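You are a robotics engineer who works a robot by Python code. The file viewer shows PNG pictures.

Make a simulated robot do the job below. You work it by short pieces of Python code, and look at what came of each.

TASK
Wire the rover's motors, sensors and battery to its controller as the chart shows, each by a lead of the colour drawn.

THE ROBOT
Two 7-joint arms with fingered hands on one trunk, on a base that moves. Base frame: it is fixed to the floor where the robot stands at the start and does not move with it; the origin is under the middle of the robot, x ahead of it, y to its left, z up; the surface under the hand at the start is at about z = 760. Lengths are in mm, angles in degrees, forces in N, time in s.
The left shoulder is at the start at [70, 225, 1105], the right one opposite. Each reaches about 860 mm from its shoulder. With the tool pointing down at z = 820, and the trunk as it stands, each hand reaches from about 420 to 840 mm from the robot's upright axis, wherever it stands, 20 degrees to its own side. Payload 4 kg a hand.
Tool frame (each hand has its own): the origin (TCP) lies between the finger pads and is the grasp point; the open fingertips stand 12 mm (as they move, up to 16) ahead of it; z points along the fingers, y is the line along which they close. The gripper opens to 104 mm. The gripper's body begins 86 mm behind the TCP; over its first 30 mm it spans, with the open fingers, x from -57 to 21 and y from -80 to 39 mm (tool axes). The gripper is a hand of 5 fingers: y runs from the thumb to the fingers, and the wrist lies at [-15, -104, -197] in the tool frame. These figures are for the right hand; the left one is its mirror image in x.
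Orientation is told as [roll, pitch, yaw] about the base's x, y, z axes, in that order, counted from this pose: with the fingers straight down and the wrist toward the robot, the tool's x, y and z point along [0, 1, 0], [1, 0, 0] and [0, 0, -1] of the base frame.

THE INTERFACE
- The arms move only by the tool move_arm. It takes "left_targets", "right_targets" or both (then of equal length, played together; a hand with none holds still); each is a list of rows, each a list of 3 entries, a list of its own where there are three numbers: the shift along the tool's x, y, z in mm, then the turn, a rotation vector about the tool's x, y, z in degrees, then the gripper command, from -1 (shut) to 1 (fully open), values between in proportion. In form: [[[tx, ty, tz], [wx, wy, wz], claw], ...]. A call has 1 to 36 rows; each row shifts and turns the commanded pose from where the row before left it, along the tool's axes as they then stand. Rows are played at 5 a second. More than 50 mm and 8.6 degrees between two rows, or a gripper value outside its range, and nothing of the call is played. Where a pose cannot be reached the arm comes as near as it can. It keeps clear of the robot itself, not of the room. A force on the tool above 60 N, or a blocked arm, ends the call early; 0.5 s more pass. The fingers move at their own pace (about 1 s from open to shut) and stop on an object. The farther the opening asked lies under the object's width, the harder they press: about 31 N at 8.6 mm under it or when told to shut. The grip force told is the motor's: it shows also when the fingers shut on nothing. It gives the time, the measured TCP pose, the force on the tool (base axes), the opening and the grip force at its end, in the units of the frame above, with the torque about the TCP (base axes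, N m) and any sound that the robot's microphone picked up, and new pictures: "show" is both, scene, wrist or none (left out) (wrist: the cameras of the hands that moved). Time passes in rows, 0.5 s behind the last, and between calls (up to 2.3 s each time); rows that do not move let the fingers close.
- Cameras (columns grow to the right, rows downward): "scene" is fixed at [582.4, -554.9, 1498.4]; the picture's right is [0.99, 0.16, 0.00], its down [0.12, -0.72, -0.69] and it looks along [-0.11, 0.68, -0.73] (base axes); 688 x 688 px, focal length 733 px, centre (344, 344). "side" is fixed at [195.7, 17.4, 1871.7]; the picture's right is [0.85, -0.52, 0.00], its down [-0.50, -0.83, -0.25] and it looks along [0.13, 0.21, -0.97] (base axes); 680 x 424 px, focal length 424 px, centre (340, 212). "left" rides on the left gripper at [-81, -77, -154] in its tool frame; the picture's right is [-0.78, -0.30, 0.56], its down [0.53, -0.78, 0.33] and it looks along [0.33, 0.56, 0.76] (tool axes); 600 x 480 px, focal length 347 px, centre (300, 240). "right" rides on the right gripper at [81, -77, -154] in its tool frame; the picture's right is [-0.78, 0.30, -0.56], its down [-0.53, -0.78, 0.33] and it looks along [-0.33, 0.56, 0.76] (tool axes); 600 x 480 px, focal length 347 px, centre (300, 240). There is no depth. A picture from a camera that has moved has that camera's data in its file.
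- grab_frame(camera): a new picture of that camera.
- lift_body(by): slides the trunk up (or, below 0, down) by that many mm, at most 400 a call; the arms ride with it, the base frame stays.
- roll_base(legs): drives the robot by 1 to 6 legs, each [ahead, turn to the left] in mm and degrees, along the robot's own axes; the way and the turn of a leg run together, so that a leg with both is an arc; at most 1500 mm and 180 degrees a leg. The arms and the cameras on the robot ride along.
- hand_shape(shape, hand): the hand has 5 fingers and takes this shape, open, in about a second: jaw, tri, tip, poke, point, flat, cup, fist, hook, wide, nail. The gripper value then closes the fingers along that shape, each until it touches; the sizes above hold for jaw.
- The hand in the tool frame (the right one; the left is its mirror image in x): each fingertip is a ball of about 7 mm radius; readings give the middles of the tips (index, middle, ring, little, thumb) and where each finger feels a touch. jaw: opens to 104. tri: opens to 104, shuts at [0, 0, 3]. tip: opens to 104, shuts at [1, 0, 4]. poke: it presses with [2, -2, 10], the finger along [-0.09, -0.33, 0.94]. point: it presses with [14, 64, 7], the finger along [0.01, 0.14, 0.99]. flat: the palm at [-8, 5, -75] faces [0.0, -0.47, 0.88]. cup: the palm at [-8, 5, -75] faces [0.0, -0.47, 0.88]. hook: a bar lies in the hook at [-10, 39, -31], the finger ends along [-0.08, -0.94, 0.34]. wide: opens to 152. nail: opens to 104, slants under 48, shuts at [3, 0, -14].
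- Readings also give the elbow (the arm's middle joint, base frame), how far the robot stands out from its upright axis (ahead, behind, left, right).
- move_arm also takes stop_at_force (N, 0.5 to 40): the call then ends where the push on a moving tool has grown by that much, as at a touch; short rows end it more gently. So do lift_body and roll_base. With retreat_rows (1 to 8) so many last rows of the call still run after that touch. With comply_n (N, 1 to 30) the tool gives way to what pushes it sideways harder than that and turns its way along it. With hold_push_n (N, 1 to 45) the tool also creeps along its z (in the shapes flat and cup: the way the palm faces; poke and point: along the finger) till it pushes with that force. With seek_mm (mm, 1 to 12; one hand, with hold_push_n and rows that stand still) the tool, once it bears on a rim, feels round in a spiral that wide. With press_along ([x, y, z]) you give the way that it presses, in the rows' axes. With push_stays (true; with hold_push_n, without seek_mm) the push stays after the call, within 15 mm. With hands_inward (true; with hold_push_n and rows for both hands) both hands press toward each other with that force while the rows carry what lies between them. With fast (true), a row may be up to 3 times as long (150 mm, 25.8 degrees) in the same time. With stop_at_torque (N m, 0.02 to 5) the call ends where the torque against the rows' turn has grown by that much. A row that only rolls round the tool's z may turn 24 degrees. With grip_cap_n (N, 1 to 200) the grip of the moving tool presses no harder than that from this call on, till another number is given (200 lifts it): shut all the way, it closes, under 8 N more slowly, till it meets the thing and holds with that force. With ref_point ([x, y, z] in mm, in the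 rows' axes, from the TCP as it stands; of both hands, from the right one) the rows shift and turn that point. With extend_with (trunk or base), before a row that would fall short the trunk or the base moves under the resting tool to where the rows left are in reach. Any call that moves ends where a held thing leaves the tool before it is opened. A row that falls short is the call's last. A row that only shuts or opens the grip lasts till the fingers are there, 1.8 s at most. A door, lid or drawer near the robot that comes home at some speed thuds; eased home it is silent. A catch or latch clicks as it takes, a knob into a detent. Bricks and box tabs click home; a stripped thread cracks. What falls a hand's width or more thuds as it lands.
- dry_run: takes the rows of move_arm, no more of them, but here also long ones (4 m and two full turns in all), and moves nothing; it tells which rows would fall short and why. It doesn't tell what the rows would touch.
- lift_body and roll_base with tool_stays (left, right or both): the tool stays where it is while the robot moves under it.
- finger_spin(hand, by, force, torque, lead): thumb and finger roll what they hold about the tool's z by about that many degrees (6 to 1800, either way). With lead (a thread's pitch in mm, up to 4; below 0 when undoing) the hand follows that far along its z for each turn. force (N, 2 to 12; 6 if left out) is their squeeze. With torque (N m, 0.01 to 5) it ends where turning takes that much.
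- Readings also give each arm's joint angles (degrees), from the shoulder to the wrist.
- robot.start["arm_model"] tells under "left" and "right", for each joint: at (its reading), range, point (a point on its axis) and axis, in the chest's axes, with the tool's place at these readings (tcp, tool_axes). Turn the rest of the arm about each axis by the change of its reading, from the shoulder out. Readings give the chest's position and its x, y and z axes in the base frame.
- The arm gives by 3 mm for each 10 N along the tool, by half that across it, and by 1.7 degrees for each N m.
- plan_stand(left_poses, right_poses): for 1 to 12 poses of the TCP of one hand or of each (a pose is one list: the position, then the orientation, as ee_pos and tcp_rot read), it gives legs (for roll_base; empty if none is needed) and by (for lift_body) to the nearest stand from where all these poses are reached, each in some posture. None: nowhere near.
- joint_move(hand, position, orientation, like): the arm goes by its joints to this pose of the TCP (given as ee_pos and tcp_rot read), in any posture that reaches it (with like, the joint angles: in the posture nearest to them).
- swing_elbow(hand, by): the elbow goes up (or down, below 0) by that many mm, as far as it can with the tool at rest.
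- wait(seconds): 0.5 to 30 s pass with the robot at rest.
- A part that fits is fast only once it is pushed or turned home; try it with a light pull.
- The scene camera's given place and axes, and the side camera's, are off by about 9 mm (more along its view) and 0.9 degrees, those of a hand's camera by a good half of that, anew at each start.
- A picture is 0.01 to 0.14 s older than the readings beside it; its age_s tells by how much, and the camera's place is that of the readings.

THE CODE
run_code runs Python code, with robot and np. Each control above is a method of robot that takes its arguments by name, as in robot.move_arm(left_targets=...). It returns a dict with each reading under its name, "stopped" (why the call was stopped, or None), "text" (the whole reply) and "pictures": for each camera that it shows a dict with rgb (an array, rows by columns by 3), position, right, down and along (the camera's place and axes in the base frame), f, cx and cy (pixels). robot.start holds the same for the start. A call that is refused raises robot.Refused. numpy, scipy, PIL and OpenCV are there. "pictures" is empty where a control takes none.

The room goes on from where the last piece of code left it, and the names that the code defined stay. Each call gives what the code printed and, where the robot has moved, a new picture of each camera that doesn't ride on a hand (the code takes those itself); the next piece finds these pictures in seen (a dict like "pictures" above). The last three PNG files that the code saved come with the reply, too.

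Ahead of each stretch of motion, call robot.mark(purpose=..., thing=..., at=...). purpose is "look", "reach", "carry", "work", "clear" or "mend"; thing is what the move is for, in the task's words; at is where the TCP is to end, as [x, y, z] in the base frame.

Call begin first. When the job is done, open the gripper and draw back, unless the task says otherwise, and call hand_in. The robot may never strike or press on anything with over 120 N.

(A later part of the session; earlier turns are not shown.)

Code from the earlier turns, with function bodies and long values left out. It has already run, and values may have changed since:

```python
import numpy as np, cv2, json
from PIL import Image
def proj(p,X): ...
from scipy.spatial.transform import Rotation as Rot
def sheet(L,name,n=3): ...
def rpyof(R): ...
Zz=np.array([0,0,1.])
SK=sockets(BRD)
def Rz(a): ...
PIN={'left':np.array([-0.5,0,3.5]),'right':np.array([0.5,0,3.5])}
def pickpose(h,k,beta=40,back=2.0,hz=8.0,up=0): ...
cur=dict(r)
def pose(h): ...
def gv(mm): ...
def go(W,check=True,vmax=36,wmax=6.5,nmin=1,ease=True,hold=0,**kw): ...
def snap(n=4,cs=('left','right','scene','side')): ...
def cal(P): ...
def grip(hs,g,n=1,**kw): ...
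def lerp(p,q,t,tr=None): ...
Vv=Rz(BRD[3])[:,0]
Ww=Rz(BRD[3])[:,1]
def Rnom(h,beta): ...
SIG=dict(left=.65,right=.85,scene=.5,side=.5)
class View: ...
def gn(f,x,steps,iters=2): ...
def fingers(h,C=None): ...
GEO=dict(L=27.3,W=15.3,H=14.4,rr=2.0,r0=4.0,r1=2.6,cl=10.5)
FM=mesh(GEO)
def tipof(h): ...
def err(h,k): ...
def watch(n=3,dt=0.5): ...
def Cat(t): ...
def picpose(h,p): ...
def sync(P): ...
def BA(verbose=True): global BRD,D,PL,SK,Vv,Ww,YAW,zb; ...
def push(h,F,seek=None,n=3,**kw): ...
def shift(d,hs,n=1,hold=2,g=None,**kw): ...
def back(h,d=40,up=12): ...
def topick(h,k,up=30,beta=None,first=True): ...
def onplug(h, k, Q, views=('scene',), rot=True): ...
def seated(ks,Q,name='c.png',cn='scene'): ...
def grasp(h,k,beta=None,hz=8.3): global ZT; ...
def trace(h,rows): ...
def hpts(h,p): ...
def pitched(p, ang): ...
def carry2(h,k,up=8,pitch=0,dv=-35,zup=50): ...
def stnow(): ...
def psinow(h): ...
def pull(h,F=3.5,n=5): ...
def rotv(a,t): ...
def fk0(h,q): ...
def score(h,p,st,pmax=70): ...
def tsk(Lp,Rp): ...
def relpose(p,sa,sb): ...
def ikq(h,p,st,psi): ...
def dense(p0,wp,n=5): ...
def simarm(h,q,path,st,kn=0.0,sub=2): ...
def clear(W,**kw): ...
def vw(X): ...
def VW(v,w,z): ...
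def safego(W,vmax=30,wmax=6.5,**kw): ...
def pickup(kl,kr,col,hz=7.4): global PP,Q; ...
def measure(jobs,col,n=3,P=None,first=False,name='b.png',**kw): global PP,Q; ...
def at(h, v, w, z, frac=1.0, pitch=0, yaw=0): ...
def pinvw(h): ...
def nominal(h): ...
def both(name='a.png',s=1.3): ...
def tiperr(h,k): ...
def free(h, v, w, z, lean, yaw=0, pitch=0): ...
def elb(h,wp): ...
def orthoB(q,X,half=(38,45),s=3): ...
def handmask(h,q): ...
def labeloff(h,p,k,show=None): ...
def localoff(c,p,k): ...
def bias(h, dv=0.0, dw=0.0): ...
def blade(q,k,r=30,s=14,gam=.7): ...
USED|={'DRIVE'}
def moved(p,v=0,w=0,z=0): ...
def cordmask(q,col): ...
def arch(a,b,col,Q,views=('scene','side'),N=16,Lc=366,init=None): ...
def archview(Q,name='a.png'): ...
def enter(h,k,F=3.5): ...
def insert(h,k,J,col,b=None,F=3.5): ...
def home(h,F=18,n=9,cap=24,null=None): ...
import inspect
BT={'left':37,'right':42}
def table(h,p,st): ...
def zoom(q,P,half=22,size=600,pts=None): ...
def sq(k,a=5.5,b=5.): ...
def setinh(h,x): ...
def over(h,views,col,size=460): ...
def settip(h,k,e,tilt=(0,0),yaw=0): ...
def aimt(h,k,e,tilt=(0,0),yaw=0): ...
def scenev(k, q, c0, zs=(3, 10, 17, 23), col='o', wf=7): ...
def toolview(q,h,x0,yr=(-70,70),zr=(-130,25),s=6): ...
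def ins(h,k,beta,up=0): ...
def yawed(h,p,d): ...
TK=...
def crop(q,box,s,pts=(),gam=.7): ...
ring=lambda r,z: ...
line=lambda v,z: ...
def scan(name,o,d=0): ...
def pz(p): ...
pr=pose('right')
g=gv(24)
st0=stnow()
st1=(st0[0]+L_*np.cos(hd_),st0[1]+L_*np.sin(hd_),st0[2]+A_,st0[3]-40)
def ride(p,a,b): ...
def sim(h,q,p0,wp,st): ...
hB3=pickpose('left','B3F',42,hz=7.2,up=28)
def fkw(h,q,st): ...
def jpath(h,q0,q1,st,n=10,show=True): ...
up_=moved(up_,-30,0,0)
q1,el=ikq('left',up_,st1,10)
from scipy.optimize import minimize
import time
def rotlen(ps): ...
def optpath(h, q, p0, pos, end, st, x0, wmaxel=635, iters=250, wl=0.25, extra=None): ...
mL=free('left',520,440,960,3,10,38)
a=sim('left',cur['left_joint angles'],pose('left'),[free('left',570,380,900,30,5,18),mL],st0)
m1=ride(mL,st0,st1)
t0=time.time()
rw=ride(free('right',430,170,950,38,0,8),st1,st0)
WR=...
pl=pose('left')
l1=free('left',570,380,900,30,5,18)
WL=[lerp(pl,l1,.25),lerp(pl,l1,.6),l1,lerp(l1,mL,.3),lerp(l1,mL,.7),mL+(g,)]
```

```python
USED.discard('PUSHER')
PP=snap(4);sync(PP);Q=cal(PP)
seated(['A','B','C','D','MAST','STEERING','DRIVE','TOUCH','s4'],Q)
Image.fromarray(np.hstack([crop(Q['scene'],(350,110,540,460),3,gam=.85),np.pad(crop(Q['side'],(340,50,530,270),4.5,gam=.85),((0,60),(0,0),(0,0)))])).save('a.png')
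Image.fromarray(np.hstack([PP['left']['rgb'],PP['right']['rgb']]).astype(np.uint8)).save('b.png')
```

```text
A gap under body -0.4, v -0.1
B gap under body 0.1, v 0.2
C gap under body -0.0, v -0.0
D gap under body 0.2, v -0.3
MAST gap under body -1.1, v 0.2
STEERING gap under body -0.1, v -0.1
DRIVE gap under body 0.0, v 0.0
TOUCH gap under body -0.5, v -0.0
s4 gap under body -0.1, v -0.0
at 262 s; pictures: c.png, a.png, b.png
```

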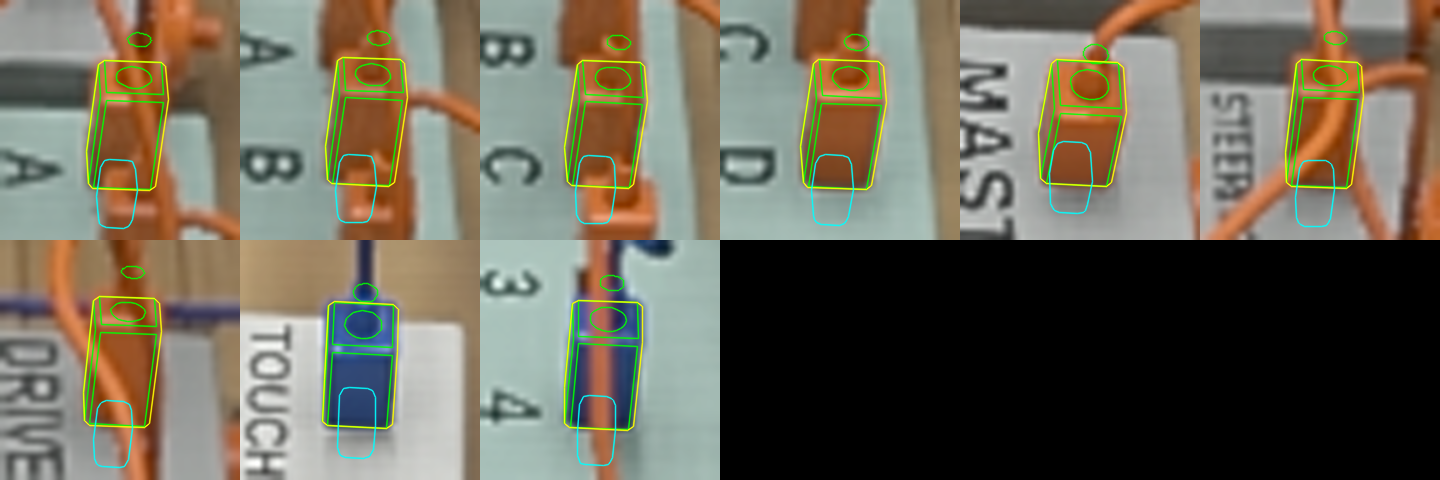

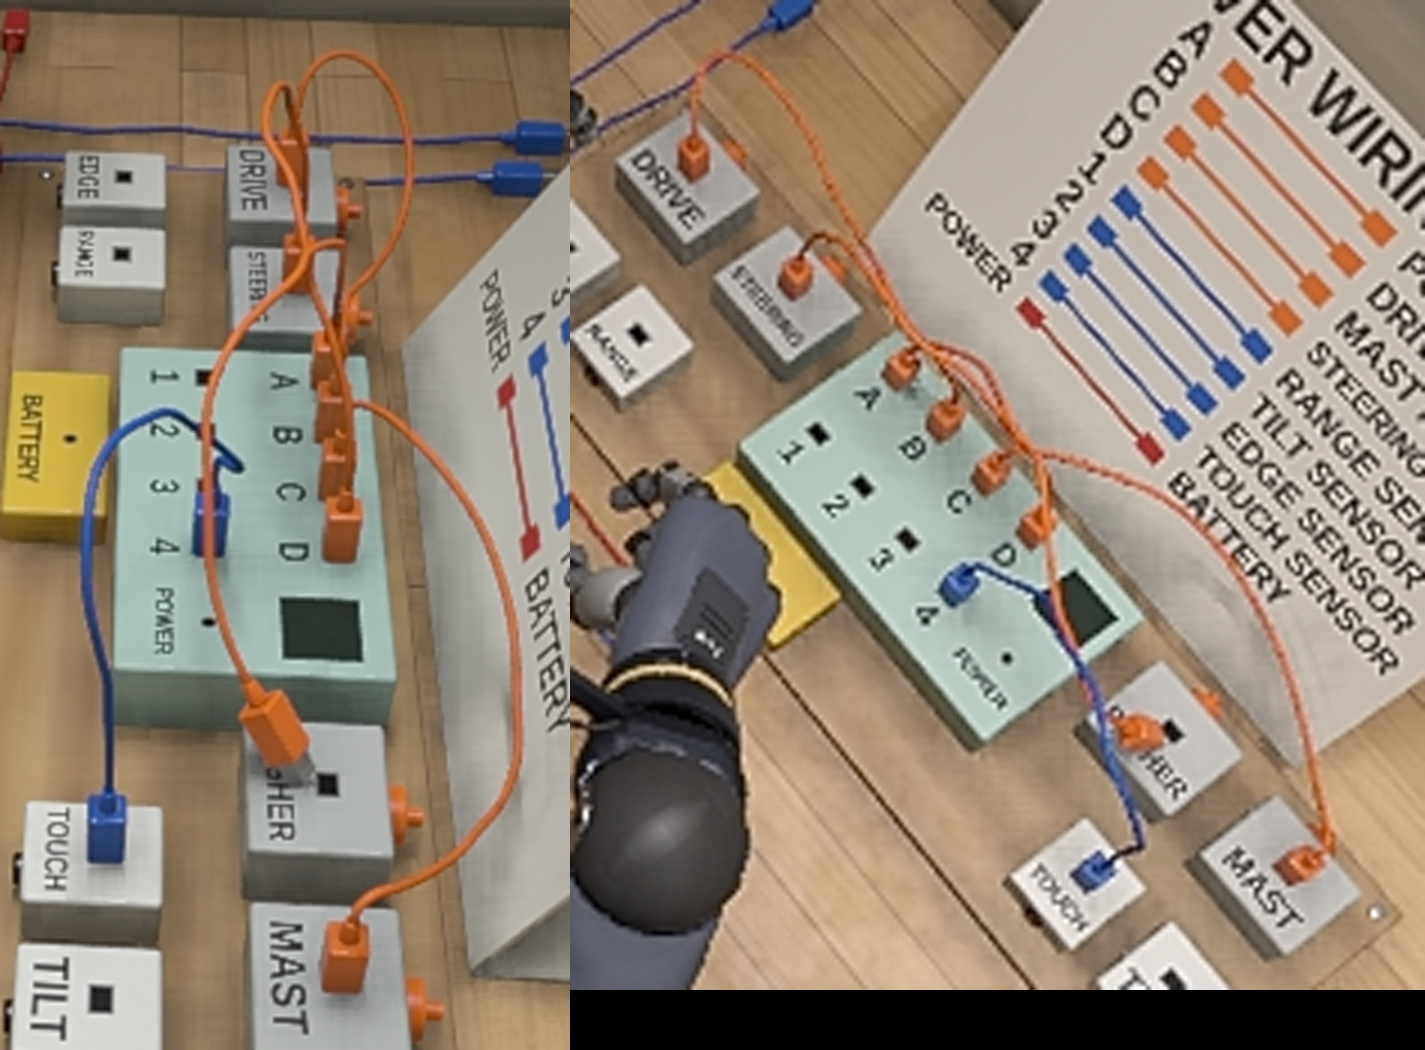

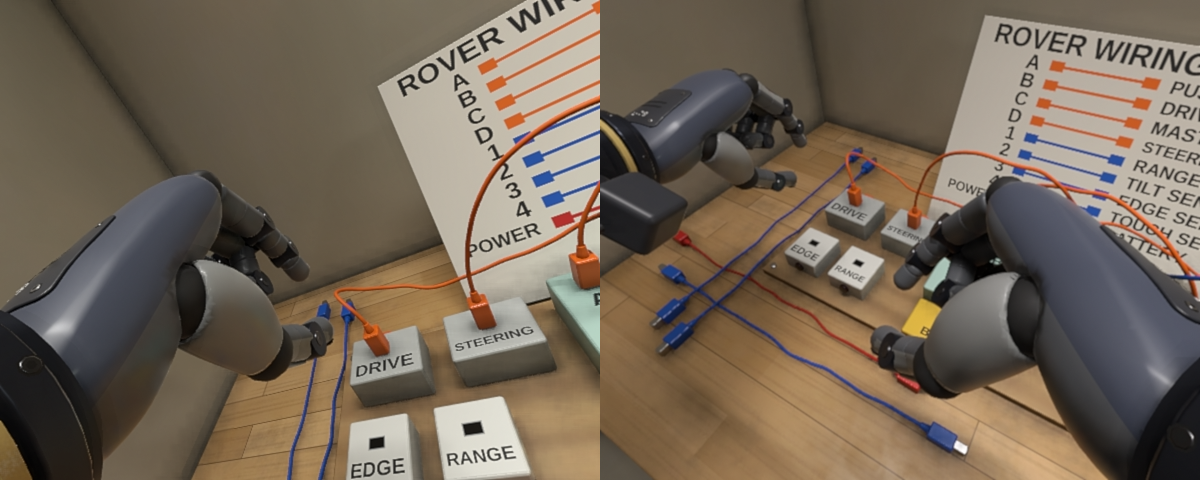

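```python
def tri(obs):
    A=np.zeros((3,3));b=np.zeros(3)
    for q,u in obs:
        d=np.array(q['along'])+np.array(q['right'])*(u[0]-q['cx'])/q['f']+np.array(q['down'])*(u[1]-q['cy'])/q['f'];d/=np.linalg.norm(d);M=np.eye(3)-np.outer(d,d);A+=M;b+=M@q['position']
    return np.linalg.solve(A,b)
def Rax(a,yaw):
    a=a/np.linalg.norm(a);g=Rz(yaw)@Vv;g=g-a*(a@g);g/=np.linalg.norm(g);return np.stack([a,g,np.cross(a,g)],1)
def fitfree(Q,views,c0,R0,col,own=None,size=400,sp=(6,6,6,25,15,15),off=.6):
    VS=[View(Q[v],v,c0,col,fingers(v,cur) if v in('left','right') else None) for v in views];x=np.zeros(6+2*(len(VS)-1))
    def get(x): return c0+R0@x[:3],R0@Rot.from_rotvec(np.radians(x[3:6])).as_matrix()
    def cv_(x,i):
        c,R=get(x);v=VS[i];return c+(x[4+2*i]*v.q['right']+x[5+2*i]*v.q['down'] if i else 0),R,FM
    f=lambda x:np.concatenate([v.res(*cv_(x,i))/50 for i,v in enumerate(VS)]+[x[:6]/np.array(sp),x[6:]/off])
    for sg,mar,st in[(2.6,8,4),(2.2,7,3),(1.6,5,2),(1.2,3.5,1.5),(1,2.5,1),(1,2,1),(1,2,1)]:
        for i,v in enumerate(VS):
            if not hasattr(v,'I0'):v.I0=v.I.copy()
            sgv=sg if v.k>1.2 else sg**.7
            v.sig=SIG[v.cn]*sgv;v.I=cv2.GaussianBlur(v.I0,(0,0),SIG[v.cn]*np.sqrt(sgv**2-1)) if sgv>1 else v.I0
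            v.prep(*cv_(x,i),GEO,mar if v.k>1.2 else max(2,mar/2))
        x,sd,cost=gn(f,x,np.r_[np.array([.3,.2,.2,1,.6,.6])*st,np.full(len(x)-6,.3)],2)
    c,R=get(x);cost=[round(float(np.log1p((v.r**2).sum(1)/22**2).mean()),3) for v in VS];B=np.stack([Vv,Ww,Zz])
    print('cost',cost,'c',(B@c).round(1),'axis',(B@R[:,0]).round(2),'pinch',(B@R[:,1]).round(2),'tip',(B@(c+26*R[:,0])).round(1),'sd',sd[:6].round(1),'off',x[6:].round(1))
    return c,R,[v.show(*cv_(x,i),size) for i,v in enumerate(VS)],sum(cost)
s2=lambda u:(350+u[0]/3,110+u[1]/3);d2=lambda u:(340+(u[0]-570)/4.5,50+u[1]/4.5)
c0=tri([(Q['scene'],s2((274,728))),(Q['side'],d2((1138,731)))]);top=tri([(Q['scene'],s2((250,685))),(Q['side'],d2((1115,718)))]);print(vw(c0),vw(top))
L=[];FR=[]
for yw in(0,30,-30):
    r_=fitfree(Q,['scene','side'],c0,Rax(c0-top,yw),'o');L+=r_[2];FR.append(r_)
sheet(L,'b.png',2)
Image.fromarray(np.hstack([crop(Q['scene'],(420,325,470,385),12,gam=.85),crop(Q['side'],(448,193,488,233),18,gam=.85)])).save('a.png')
```

```text
[613, 25, 829] [603, 38, 840]
Traceback (most recent call last):
  File "code124", line 29, in <module>
    r_=fitfree(Q,['scene','side'],c0,Rax(c0-top,yw),'o');L+=r_[2];FR.append(r_)
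  File "code124", line 10, in fitfree
    VS=[View(Q[v],v,c0,col,fingers(v,cur) if v in('left','right') else None) for v in views];x=np.zeros(6+2*(len(VS)-1))
        ~~~~^^^^^^^^^^^^^^^^^^^^^^^^^^^^^^^^^^^^^^^^^^^^^^^^^^^^^^^^^^^^^^^^
  File "code23", line 56, in __init__
    for a,b,rad in occl:
                   ^^^^
TypeError: 'NoneType' object is not iterable
at 262 s; pictures: none, as the robot has not moved
```

```python
src=inspect.getsource(fitfree).replace("else None) for v","else ()) for v");exec(src)
L=[];FR=[]
for yw in(0,30,-30):
    r_=fitfree(Q,['scene','side'],c0,Rax(c0-top,yw),'o');L+=r_[2];FR.append(r_)
sheet(L,'b.png',2)
Image.fromarray(np.hstack([crop(Q['scene'],(420,325,470,385),12,gam=.85),crop(Q['side'],(448,193,488,233),18,gam=.85)])).save('a.png')
```

```text
cost [0.378, 1.183] c [612.9  23.3 830.4] axis [ 0.55 -0.4  -0.73] pinch [0.6  0.8  0.01] tip [627.1  12.9 811.3] sd [0.3 0.2 0.6 1.9 1.5 0.9] off [-0.3  0.2]
cost [0.384, 1.211] c [613.   23.9 829.8] axis [ 0.55 -0.42 -0.72] pinch [0.62 0.78 0.01] tip [627.2  12.8 811.1] sd [0.3 0.4 0.8 2.1 2.1 1.4] off [0.  0.4]
cost [0.381, 1.142] c [613.1  23.4 830. ] axis [ 0.54 -0.41 -0.74] pinch [ 0.66 -0.33  0.67] tip [627.   12.6 810.8] sd [0.3 0.3 0.7 2.9 1.6 1.2] off [-0.2  0.3]
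at 262 s; pictures: b.png, a.png
```

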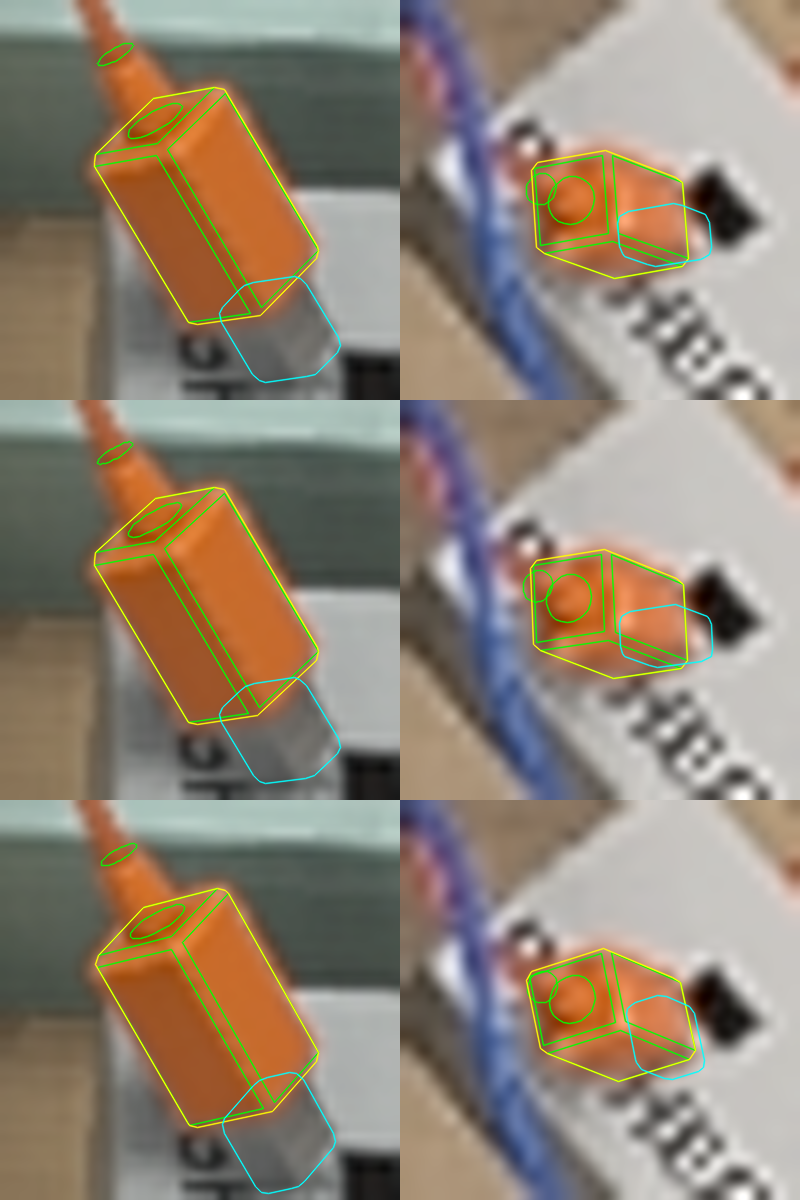

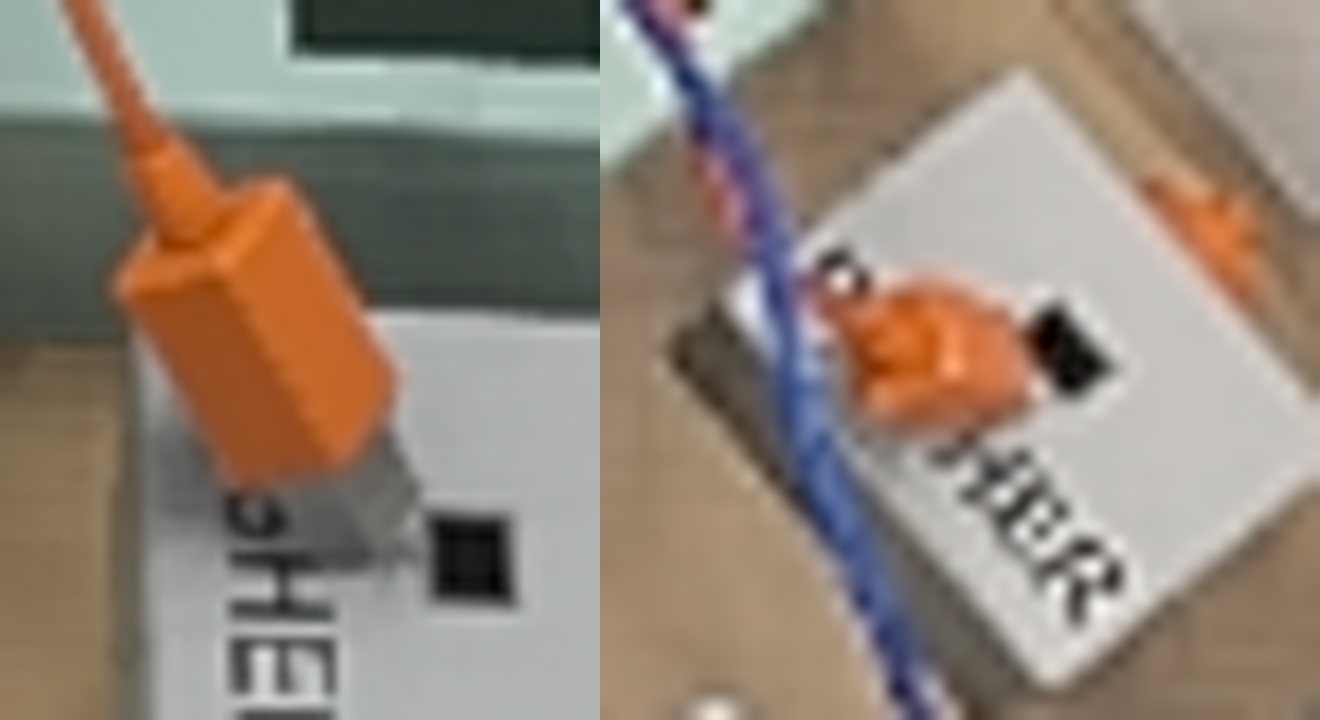

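```python
cP,RP=FR[0][0],FR[0][1]
def graspfree(h,c,R,beta,backoff=0,up=0,back=2.0):
    Rh=R@Rnom(h,beta).T;return c-back*R[:,0]-Rh@PIN[h]-backoff*Rh[:,2]+Zz*up,Rh
BT['right']=38
for a_,b_,c_ in(('s4','TOUCH','b'),('D','STEERING','o')): arch(a_,b_,c_,Q)
gp=graspfree('right',cP,RP,38);hv=graspfree('right',cP,RP,38,backoff=26)
print(rpyof(gp[1]).round(1),{k:vw(x) for k,x in hpts('right',gp).items()})
WR=[free('right',455,110,1020,22,25,4),free('right',550,0,1008,4,46),graspfree('right',cP,RP,38,backoff=95)+(gv(28),),hv+(gv(28),)]
print(clear({'right':WR},vmax=30));print(elb('right',WR+[gp,moved(ins('right','PUSHER',38),-10,0,25),ins('right','PUSHER',38)]))
```

```text
s4 TOUCH cost 89 [[588, 152, 850], [586, 133, 891], [573, 104, 924], [558, 83, 962], [548, 45, 979], [532, 6, 967], [536, -15, 928], [541, -20, 883], [545, -22, 838]]
D STEERING cost 18 [[648, 152, 850], [639, 157, 894], [626, 175, 934], [615, 209, 959], [610, 254, 964], [616, 298, 954], [624, 333, 928], [632, 354, 890], [637, 363, 846]]
[-4.8 -0.4 58.7] {'cam': [484, 15, 989], 'wr': [548, -60, 1032], 'pin': [612, 24, 832], 'lit': [652, 11, 877], 'heel': [634, -6, 949], 'kn': [628, 55, 910]}
18 rows; cam-cam 209 wr-wr 373 cam-other 172 pin-pin [233, 279, 324, 367, 418, 447, 434, 427, 437] 440
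   right cam zmin 1015 wall gap hand 519 elbow 715 margin 13 q end [36, 32, -22, 66, 64, -67, -54] el [236, -75, 1052]
True
(721, 14, [35, 26, -7, 45, 73, -55, -19])
at 262 s; pictures: scene, side
```

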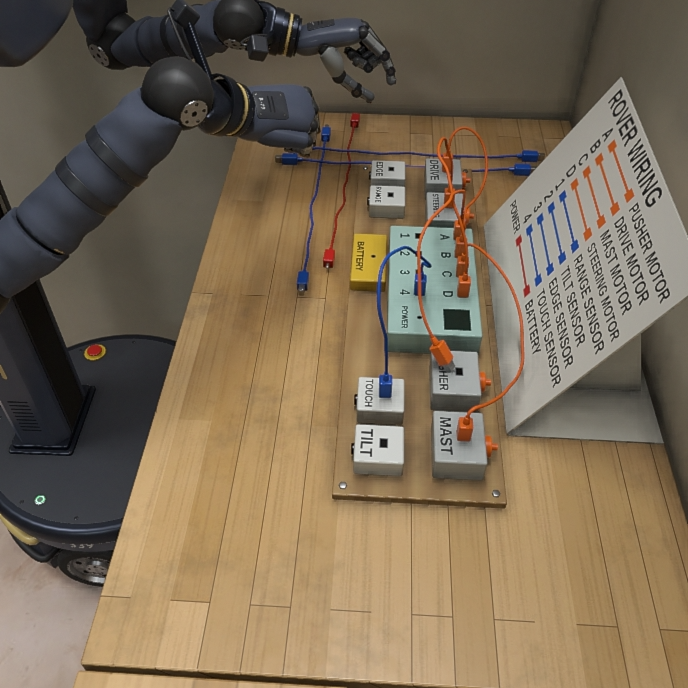

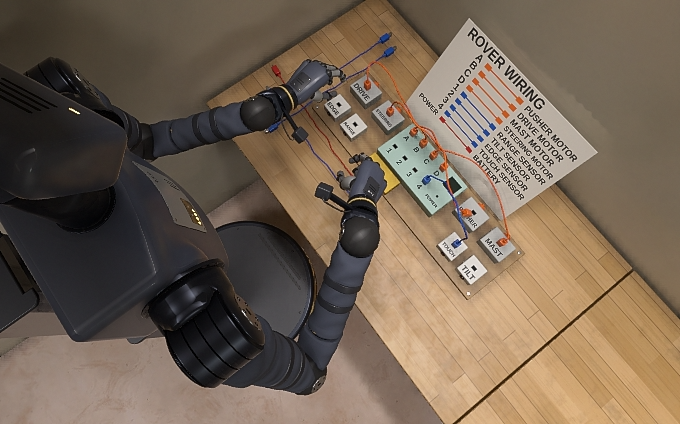

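```python
robot.mark(purpose='mend',thing='orange plug pulled out of the PUSHER socket',at=gp[0].tolist())
go({'right':WR},check=False,vmax=30,hold=1)
PP=snap(3);sync(PP);Q=cal(PP)
d=localoff('right',PP['right'],'PUSHER');print(d)
Q['right']['position']=Q['right']['position']-d
L=[];FR=[]
for R_ in(RP,RP@Rot.from_rotvec([np.pi/2,0,0]).as_matrix()):
    r_=fitfree(Q,['right'],cP,R_,'o',sp=(1,2,2,6,4,4));L+=r_[2];FR.append(r_)
sheet(L,'b.png',2)
Image.fromarray(np.hstack([crop(Q['right'],(0,0,600,480),1.5,gam=.85),crop(Q['right'],(230,230,350,350),6,gam=.8)])).save('a.png')
```

```text
t 266.5 stopped None {"right joints allow a turn about the tool's z of": [180.0, -50.0], 'robot x, y, heading': [-54.7, 311.8, 6.3], 'chest position': [-53.7, 308.5, 1272.2]}
  left [474.4, 487.8, 963.7] [-11.2, -37.2, 18.2] F [0.8, -0.3, -0.8] gap 24.2 0.0 q [2, 13, -29, 119, -34, -52, 53] el [9, 610, 946] {}
  right [604.6, 82.4, 856.8] [-4.7, -0.5, 58.4] F [0.3, 0.7, 0.3] gap 28.6 0.0 q [36, 32, -22, 65, 64, -66, -55] el [240, -50, 1052] {}
right sees ['s2', 's3', 'POWER'] offset [ 0.97 -0.29  0.1 ] res 0.25
[ 0.96663171 -0.28547054  0.09858826]
cost [0.312] c [612.1  22.8 831.3] axis [ 0.52 -0.38 -0.76] pinch [ 0.52  0.85 -0.07] tip [625.7  12.9 811.5] sd [0.8 0.3 0.2 1.1 0.6 1. ] off []
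cost [0.286] c [612.3  22.9 830.9] axis [ 0.52 -0.39 -0.76] pinch [ 0.69 -0.33  0.64] tip [625.8  12.7 811.1] sd [0.8 0.2 0.4 1.1 0.8 0.6] off []
at 266 s; pictures: scene, side, b.png, a.png
```

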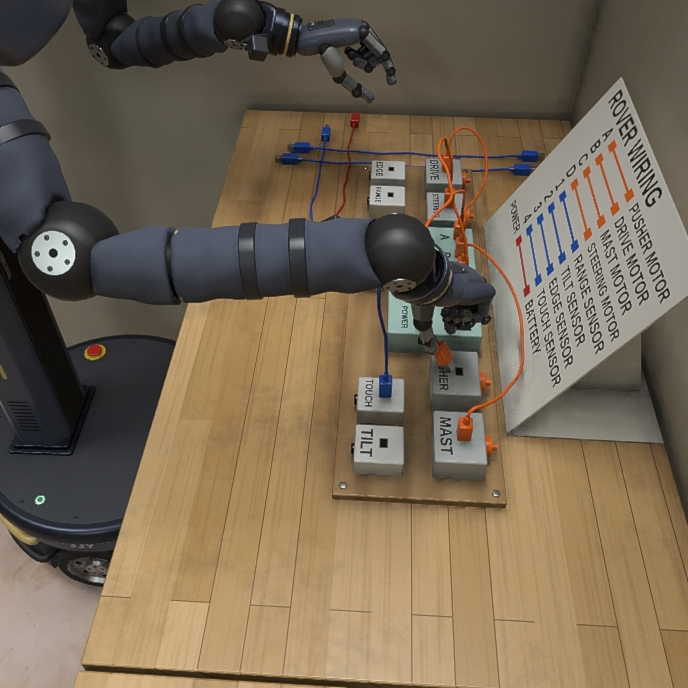

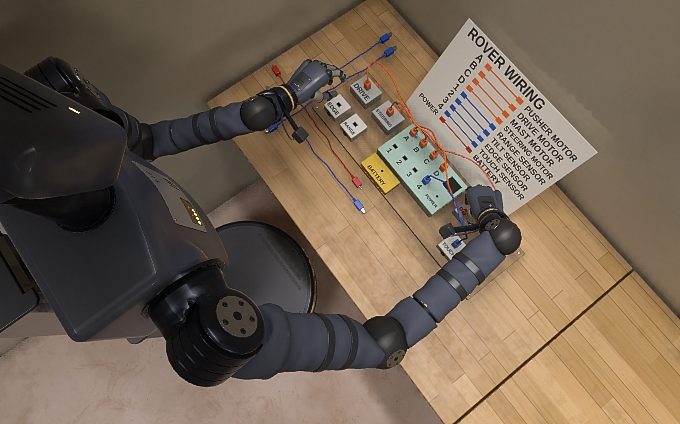

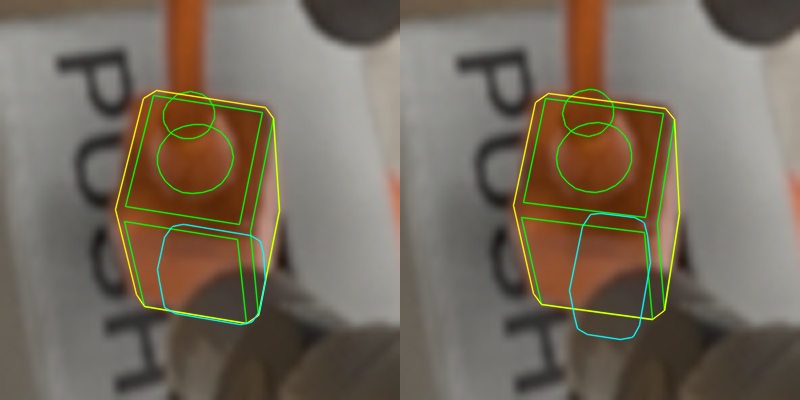

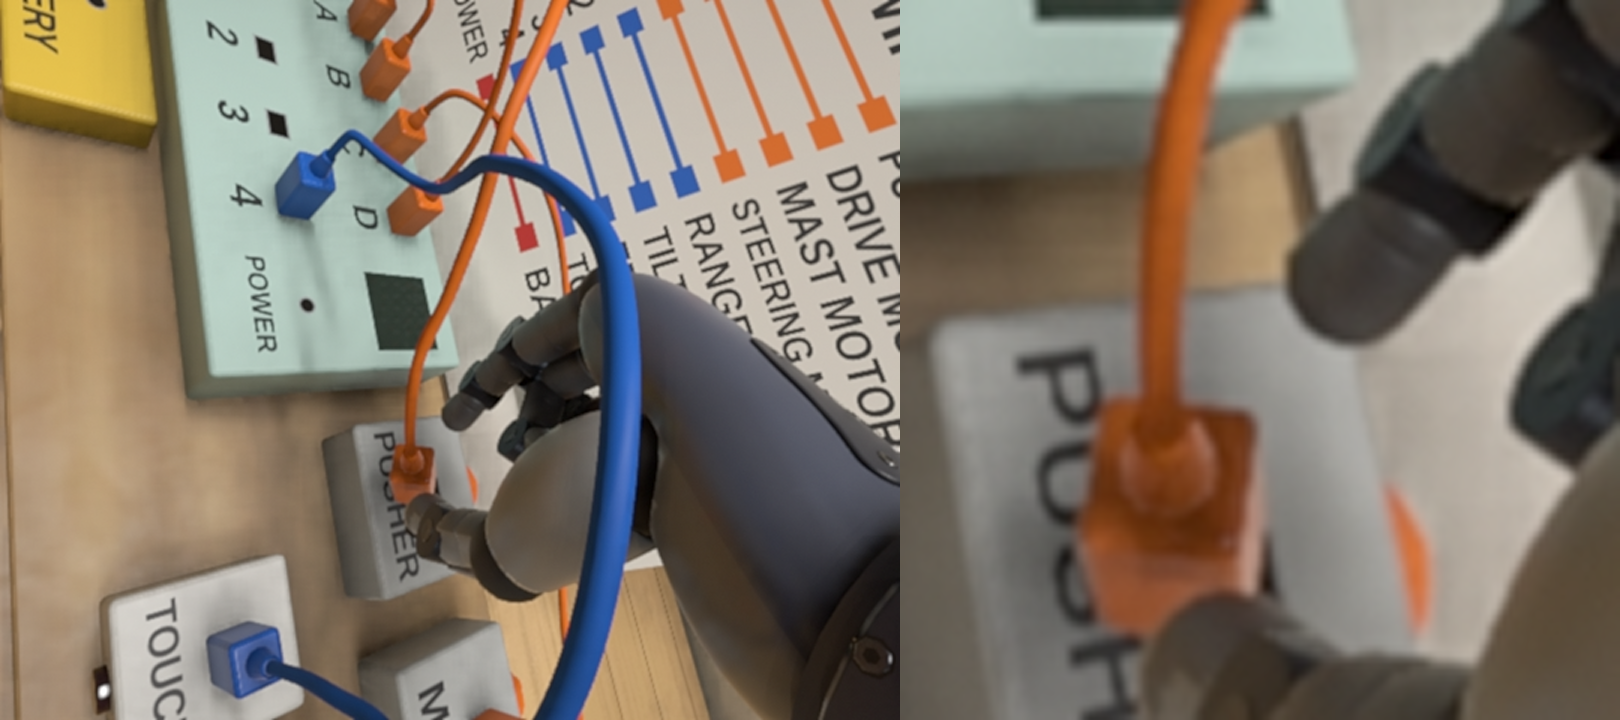

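```python
Q['scene']=cal(snap(10,('scene',)))['scene']
L=[];FR=[]
for R_ in(RP,RP@Rot.from_rotvec([np.pi/2,0,0]).as_matrix()):
    r_=fitfree(Q,['right','scene'],cP,R_,'o',sp=(3,3,3,6,4,4),off=.3,size=600);L+=r_[2][1:];FR.append(r_)
sheet(L,'b.png',2)
u=proj(Q['scene'],cP+20*RP[:,0]);b_=(int(u[0])-14,int(u[1])-14,int(u[0])+14,int(u[1])+14)
im=crop(Q['scene'],b_,24,gam=1).astype(float);im=np.clip((im-50)*2,0,255).astype(np.uint8)
ims=[im.copy()]
for c,R,_,_ in FR:
    m=im.copy()
    for t in(13.5,24.8):
        uu=(proj(Q['scene'],np.array([c+t*R[:,0]+i*4*R[:,1]+j*6*R[:,2] for i,j in((1,1),(1,-1),(-1,-1),(-1,1))]))-b_[:2])*24;cv2.polylines(m,[uu.round().astype(np.int32)],True,(0,255,0),1)
    ims.append(m)
Image.fromarray(np.hstack(ims)).save('a.png')
```

```text
cost [0.323, 0.341] c [613.2  22.8 829.9] axis [ 0.52 -0.39 -0.76] pinch [ 0.52  0.85 -0.08] tip [626.8  12.6 810.2] sd [0.5 0.3 0.2 1.  0.6 0.9] off [0.1 0.1]
cost [0.294, 0.344] c [613.3  22.9 829.5] axis [ 0.52 -0.4  -0.76] pinch [ 0.69 -0.33  0.64] tip [626.7  12.6 809.8] sd [0.5 0.2 0.2 1.1 0.8 0.6] off [0.  0.1]
at 266 s; pictures: b.png
```

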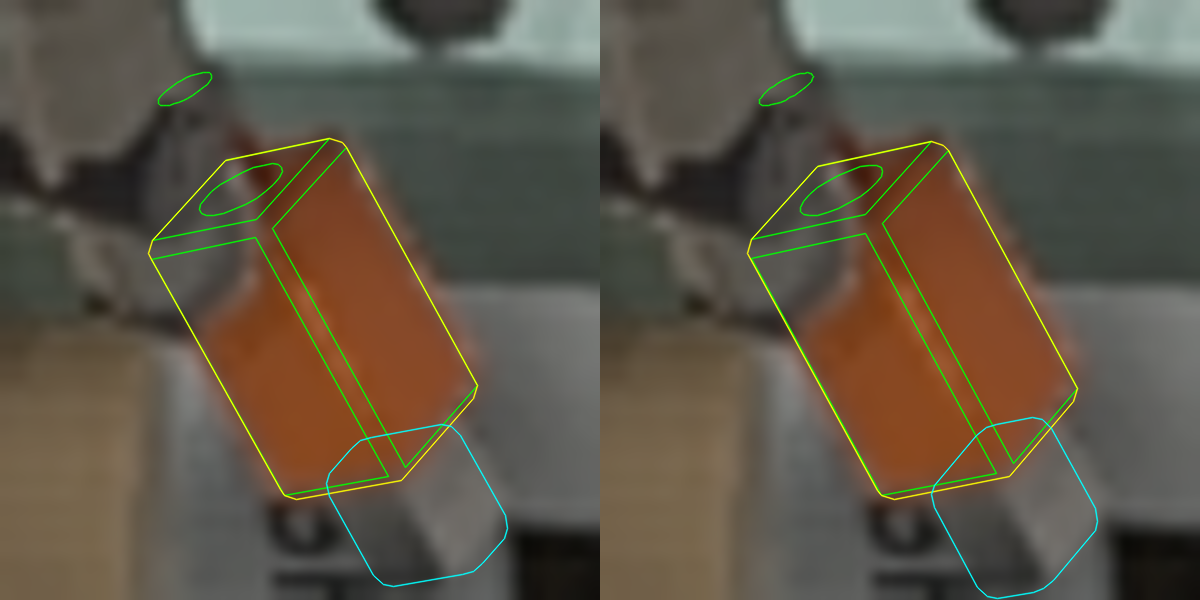

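```python
cP,RP=FR[1][0],FR[1][1]
if RP[:,1]@Vv<0: RP=RP@np.diag([1,-1,-1])
def handmodel(h,gap=28):
    o=(gap-26)/2;ch=[[(0,-21-o,2,7),(0,-29-o*.8,-19,9),(0,-35-o*.4,-53,11),(3,-27,-95,16)],[(0,20+o,4,7),(3,31+o*.8,-12,8),(5,38+o*.5,-37,9),(6,33,-84,10)],
      [(-11,33,-84,10),(-11,33,-33,9),(-10,6,-32,8),(-8,-3,-47,7)],[(-27,30,-82,10),(-27,30,-35,9),(-26,3,-36,8),(-25,-7,-55,7)],[(-45,22,-80,10),(-43,20,-42,8),(-40,0,-44,8),(-36,-9,-62,7)]]
    ch+=[[(x,22,-86,14),(x*.8-3,-48,-122,18)] for x in(-43,-25,-8,8)]+[[(-15,-60,-140,32),(-15,-104,-197,45)],[(15,-75,-160,10),(84,-82,-162,10)],[(84,-82,-162,24),(84,-82,-161,24)]]
    S_=np.array([np.array(a)*(1-t)+np.array(b)*t for c in ch for a,b in zip(c[:-1],c[1:]) for t in np.linspace(0,1,7)],float)
    if h=='left':S_[:,0]*=-1
    return S_
BV=np.stack([Vv,Ww,Zz])
def boxes():
    B={'ctl':((548,66,761),(672,304,811.7)),'bat':((496,200,761),(546,296,793.7)),'board':((486,-150,761),(694,522,770)),'table':((258,-500,700),(1000,733,761)),'wall':((-500,733,0),(1200,800,2000))}
    for k in('PUSHER','MAST','STEERING','DRIVE'):
        p=BV@SK[k];B[k]=((p[0]-33,p[1]-37,761),(p[0]+27,p[1]+37,p[2]))
    for k in('TOUCH','TILT','RANGE','EDGE'):
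        p=BV@SK[k];B[k]=((p[0]-29,p[1]-29,761),(p[0]+21,p[1]+29,p[2]))
    for k in USED:
        p=BV@SK[k];B['plug '+k]=((p[0]-7.5,p[1]-7,p[2]),(p[0]+7.5,p[1]+7,p[2]+27));B['relief '+k]=((p[0]-3,p[1]-3,p[2]),(p[0]+3,p[1]+3,p[2]+42))
    return B
def gaps(h,ps,gap=28,n=4):
    S_=handmodel(h,gap);out={}
    for p in ps:
        X=(p[0]+S_[:,:3]@p[1].T)@BV.T
        for k,(lo,hi) in boxes().items():
            d=(np.linalg.norm(np.maximum(np.maximum(np.array(lo)-X,X-np.array(hi)),0),axis=1)-S_[:,3]).min();out[k]=min(out.get(k,1e9),d)
    return [(k,round(d)) for k,d in sorted(out.items(),key=lambda t:t[1])[:n]]
for b in(10,18,25,32,38):
    gp=graspfree('right',cP,RP,b);pre=(gp[0]+22*RP[:,2]*np.sign(-RP[:,2]@Ww)-6*RP[:,0],gp[1])
    print(b,gaps('right',[gp]),gaps('right',[pre]),{k:vw(x) for k,x in hpts('right',gp).items() if k in('cam','wr','heel')},round(score('right',gp,stnow())))
```

```text
10 [('PUSHER', 6), ('ctl', 24), ('relief TOUCH', 28), ('TOUCH', 34)] [('PUSHER', 21), ('TOUCH', 24), ('relief TOUCH', 24), ('plug TOUCH', 30)] {'cam': [491, 167, 908], 'wr': [415, 92, 918], 'heel': [519, 13, 910]} 42
18 [('PUSHER', 6), ('relief TOUCH', 22), ('ctl', 26), ('plug TOUCH', 31)] [('relief TOUCH', 19), ('PUSHER', 21), ('TOUCH', 23), ('plug TOUCH', 27)] {'cam': [475, 147, 915], 'wr': [406, 66, 914], 'heel': [517, -3, 904]} 42
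25 [('PUSHER', 6), ('relief TOUCH', 17), ('plug TOUCH', 27), ('ctl', 28)] [('relief TOUCH', 16), ('PUSHER', 21), ('TOUCH', 23), ('plug TOUCH', 25)] {'cam': [463, 129, 919], 'wr': [400, 43, 908], 'heel': [517, -16, 897]} 41
32 [('PUSHER', 6), ('relief TOUCH', 12), ('plug TOUCH', 23), ('TOUCH', 28)] [('relief TOUCH', 15), ('PUSHER', 21), ('plug TOUCH', 21), ('TOUCH', 23)] {'cam': [452, 109, 921], 'wr': [397, 20, 900], 'heel': [518, -29, 890]} 41
38 [('PUSHER', 6), ('relief TOUCH', 8), ('plug TOUCH', 20), ('TOUCH', 26)] [('relief TOUCH', 13), ('plug TOUCH', 18), ('PUSHER', 21), ('TOUCH', 22)] {'cam': [443, 92, 920], 'wr': [395, 0, 891], 'heel': [520, -39, 882]} 33
at 266 s; pictures: none, as the robot has not moved
```

```python
BT['right']=28
gp=graspfree('right',cP,RP,28);rr=RP[:,2]*np.sign(RP[:,2]@Ww)
pre=(gp[0]-17*rr-9*RP[:,0],gp[1]);p0=pose('right')
def atpin(h,R,v,w,z): return VW(v,w,z)-R@PIN[h],R
WR=[atpin('right',lerp(p0,pre,.35)[1],608,6,868),atpin('right',lerp(p0,pre,.75)[1],602,6,852),pre]
print(gaps('right',dense(p0,WR,4)),vw(pre[0]+pre[1]@PIN['right']))
S_=handmodel('right');cord=np.array([cP-t*RP[:,0] for t in range(-13,70,4)])
print([round(min((np.linalg.norm((p[0]+S_[:,:3]@p[1].T)[:,None]-cord[None],axis=2)-S_[:,3:4]).min(),99)) for p in dense(p0,WR,4)])
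assert clear({'right':WR},vmax=20,wmax=6)
go({'right':WR},check=False,vmax=20,wmax=6,stop_at_force=3.5,hold=1)
PP=snap(3);sync(PP);Q=cal(PP)
d=localoff('right',PP['right'],'PUSHER');Q['right']['position']=Q['right']['position']-d
r_=fitfree(Q,['right'],cP,RP,'o',sp=(1,3,3,6,4,4));sheet(r_[2],'b.png',1)
Image.fromarray(crop(Q['right'],(0,0,600,480),1.5,gam=.85)).save('a.png')
```

```text
[('relief TOUCH', 16), ('PUSHER', 21), ('plug TOUCH', 25), ('TOUCH', 26)] [599, 13, 840]
[19, 22, 27, 33, 32, 29, 27, 25, 23, 22, 22, 20]
16 rows; cam-cam 288 wr-wr 457 cam-other 363 pin-pin [442, 450, 455, 456, 457, 458, 458, 455] 454
   right cam zmin 928 wall gap hand 598 elbow 575 margin 20 q end [3, -3, 16, 86, 27, -10, -16] el [85, 98, 944]
t 270.4 stopped None {"right joints allow a turn about the tool's z of": [0.0, -310.0], 'robot x, y, heading': [-54.7, 311.8, 6.3], 'chest position': [-53.7, 308.5, 1272.2]}
  left [474.5, 487.7, 963.7] [-11.2, -37.2, 18.2] F [1.0, 0.2, 0.0] gap 24.2 0.0 q [2, 13, -29, 119, -34, -52, 53] el [9, 610, 946] {}
  right [591.7, 67.2, 840.7] [20.2, -40.0, -20.4] F [0.1, -0.4, -0.3] gap 28.6 0.1 q [3, -2, 16, 86, 27, -10, -15] el [72, 108, 941] {}
right sees ['POWER'] offset [ 1.32 -0.72  0.38] res 0.22
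cost [0.96] c [612.4  25.2 827. ] axis [ 0.48 -0.35 -0.81] pinch [ 0.75 -0.31  0.58] tip [624.8  16.1 806. ] sd [0.9 0.5 0.2 1.3 0.7 1.3] off []
at 270 s; pictures: scene, side, b.png, a.png
```

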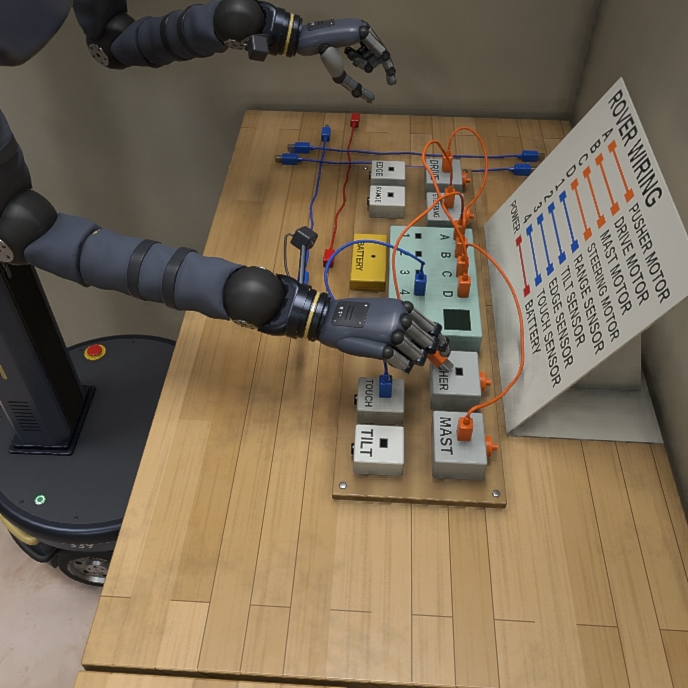

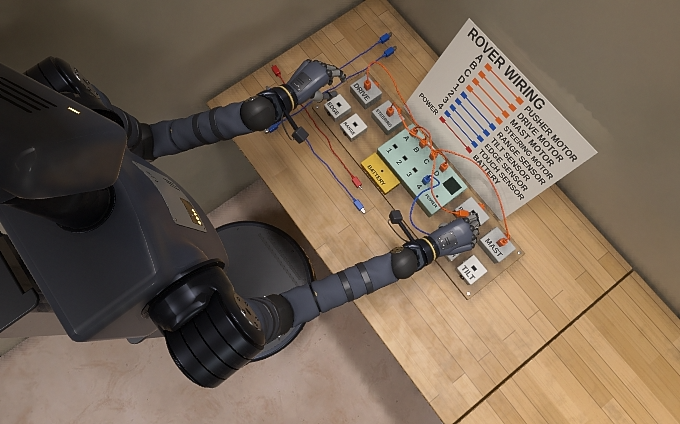

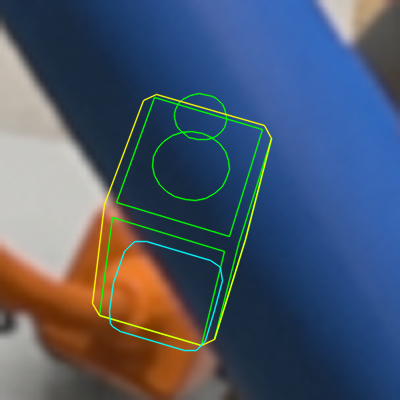

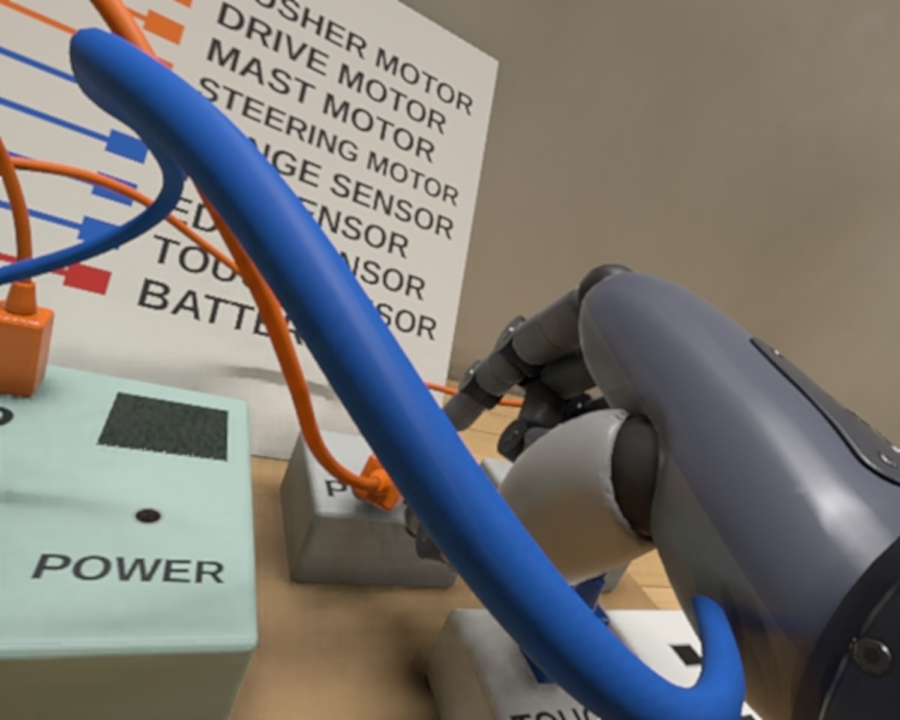

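```python
Image.fromarray(np.hstack([crop(Q['scene'],(410,320,470,390),10,gam=.85),crop(Q['side'],(440,190,490,240),14,gam=.85)])).save('a.png')
Image.fromarray(crop(Q['right'],(200,270,320,380),7,gam=.8)).save('c.png')
```

```text
at 270 s; pictures: a.png, c.png
```

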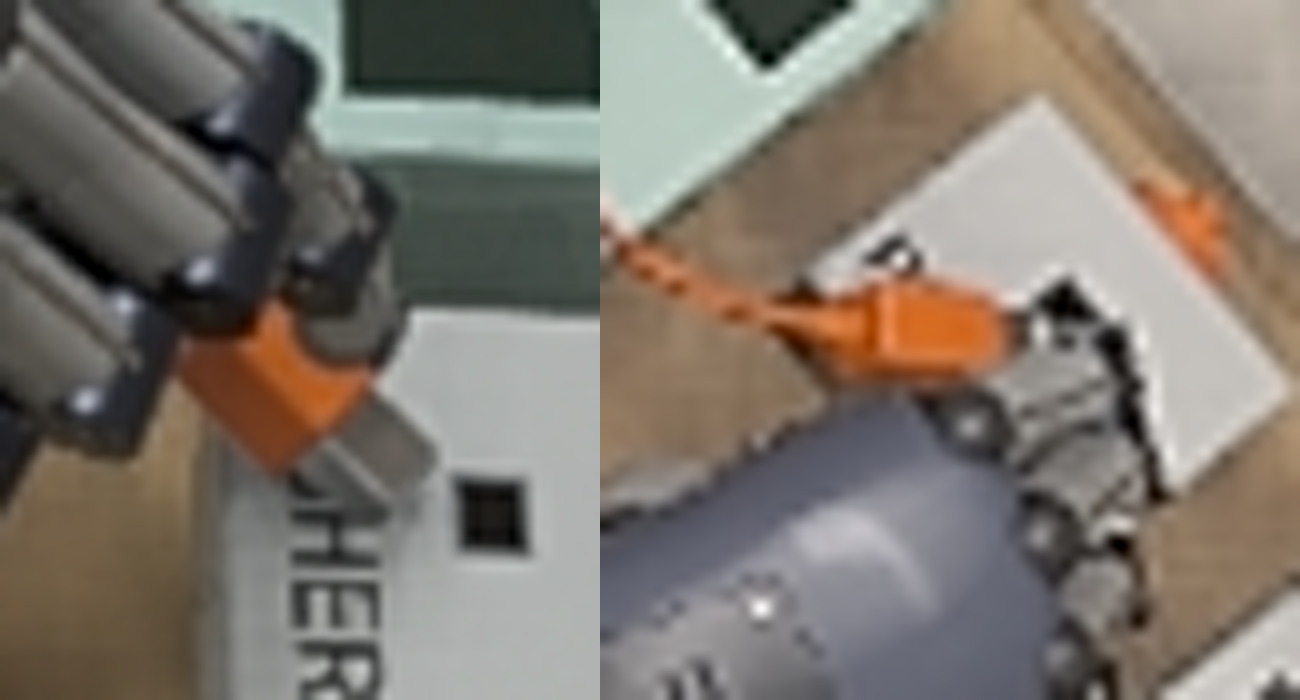

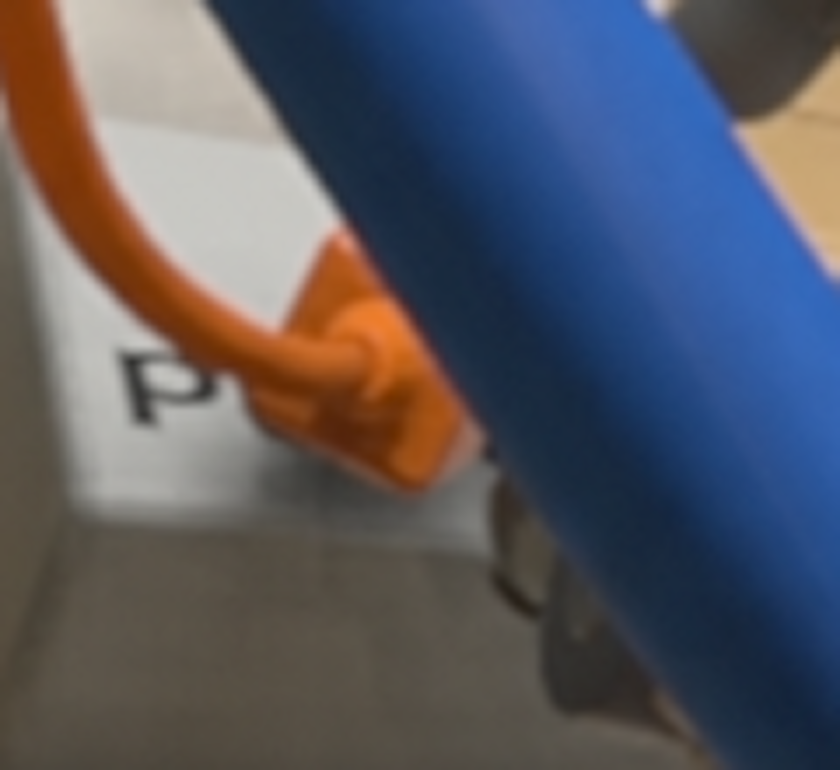

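```python
def handocc(h,gap=28):
    S_=handmodel(h,gap);P,R=pose(h);X=P+S_[:,:3]@R.T;return [(X[i],X[i+6],S_[i,3]) for i in range(0,15*7,7)]
src=inspect.getsource(fitfree) if False else src
src2=src.replace("fingers(v,cur) if v in('left','right') else ())","(own or {}).get(v,fingers(v,cur) if v in('left','right') else ()))").replace("    def get(x)","    for v in VS:\n        other=colness(v.I,'b' if col=='o' else 'o')>.12\n        if v.k>1.2: v.ok=v.ok&~cv2.dilate(other.astype(np.uint8),np.ones((5,5))).astype(bool)\n    def get(x)")
exec(src2)
rear=tri([(Q['side'],(458.9,213.9)),(Q['right'],(252,322))]);front=tri([(Q['side'],(467.5,213.9)),(Q['scene'],(442.5,362.5))]);print(BV@rear,BV@front,np.linalg.norm(rear-front))
a_=(front-rear)/np.linalg.norm(front-rear);g_=RP[:,1]-a_*(a_@RP[:,1]);g_/=np.linalg.norm(g_);R_=np.stack([a_,g_,np.cross(a_,g_)],1)
L=[];FR=[]
for tw in(0,15):
    r_=fitfree(Q,['right','scene','side'],(rear+front)/2,R_@Rot.from_rotvec([np.radians(tw),0,0]).as_matrix(),'o',own={'scene':handocc('right')},sp=(3,3,3,15,8,8));L+=r_[2];FR.append(r_)
sheet(L,'b.png',3)
```

```text
[597.67755503  33.90346759 825.1346737 ] [616.57510398  19.90380631 816.96546013] 24.896664888189232
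cost [0.676, 0.469, 1.015] c [605.6  27.8 822.6] axis [ 0.76 -0.57 -0.31] pinch [ 0.26 -0.17  0.95] tip [625.4  13.  814.6] sd [0.8 0.3 0.3 1.3 0.9 0.9] off [-0.1  0.3  0.   0.1]
cost [0.674, 0.45, 1.029] c [605.7  27.6 822.3] axis [ 0.75 -0.58 -0.32] pinch [ 0.27 -0.17  0.95] tip [625.2  12.5 813.9] sd [0.7 0.4 0.3 1.1 1.  1. ] off [ 0.   0.3 -0.1  0. ]
at 270 s; pictures: b.png
```

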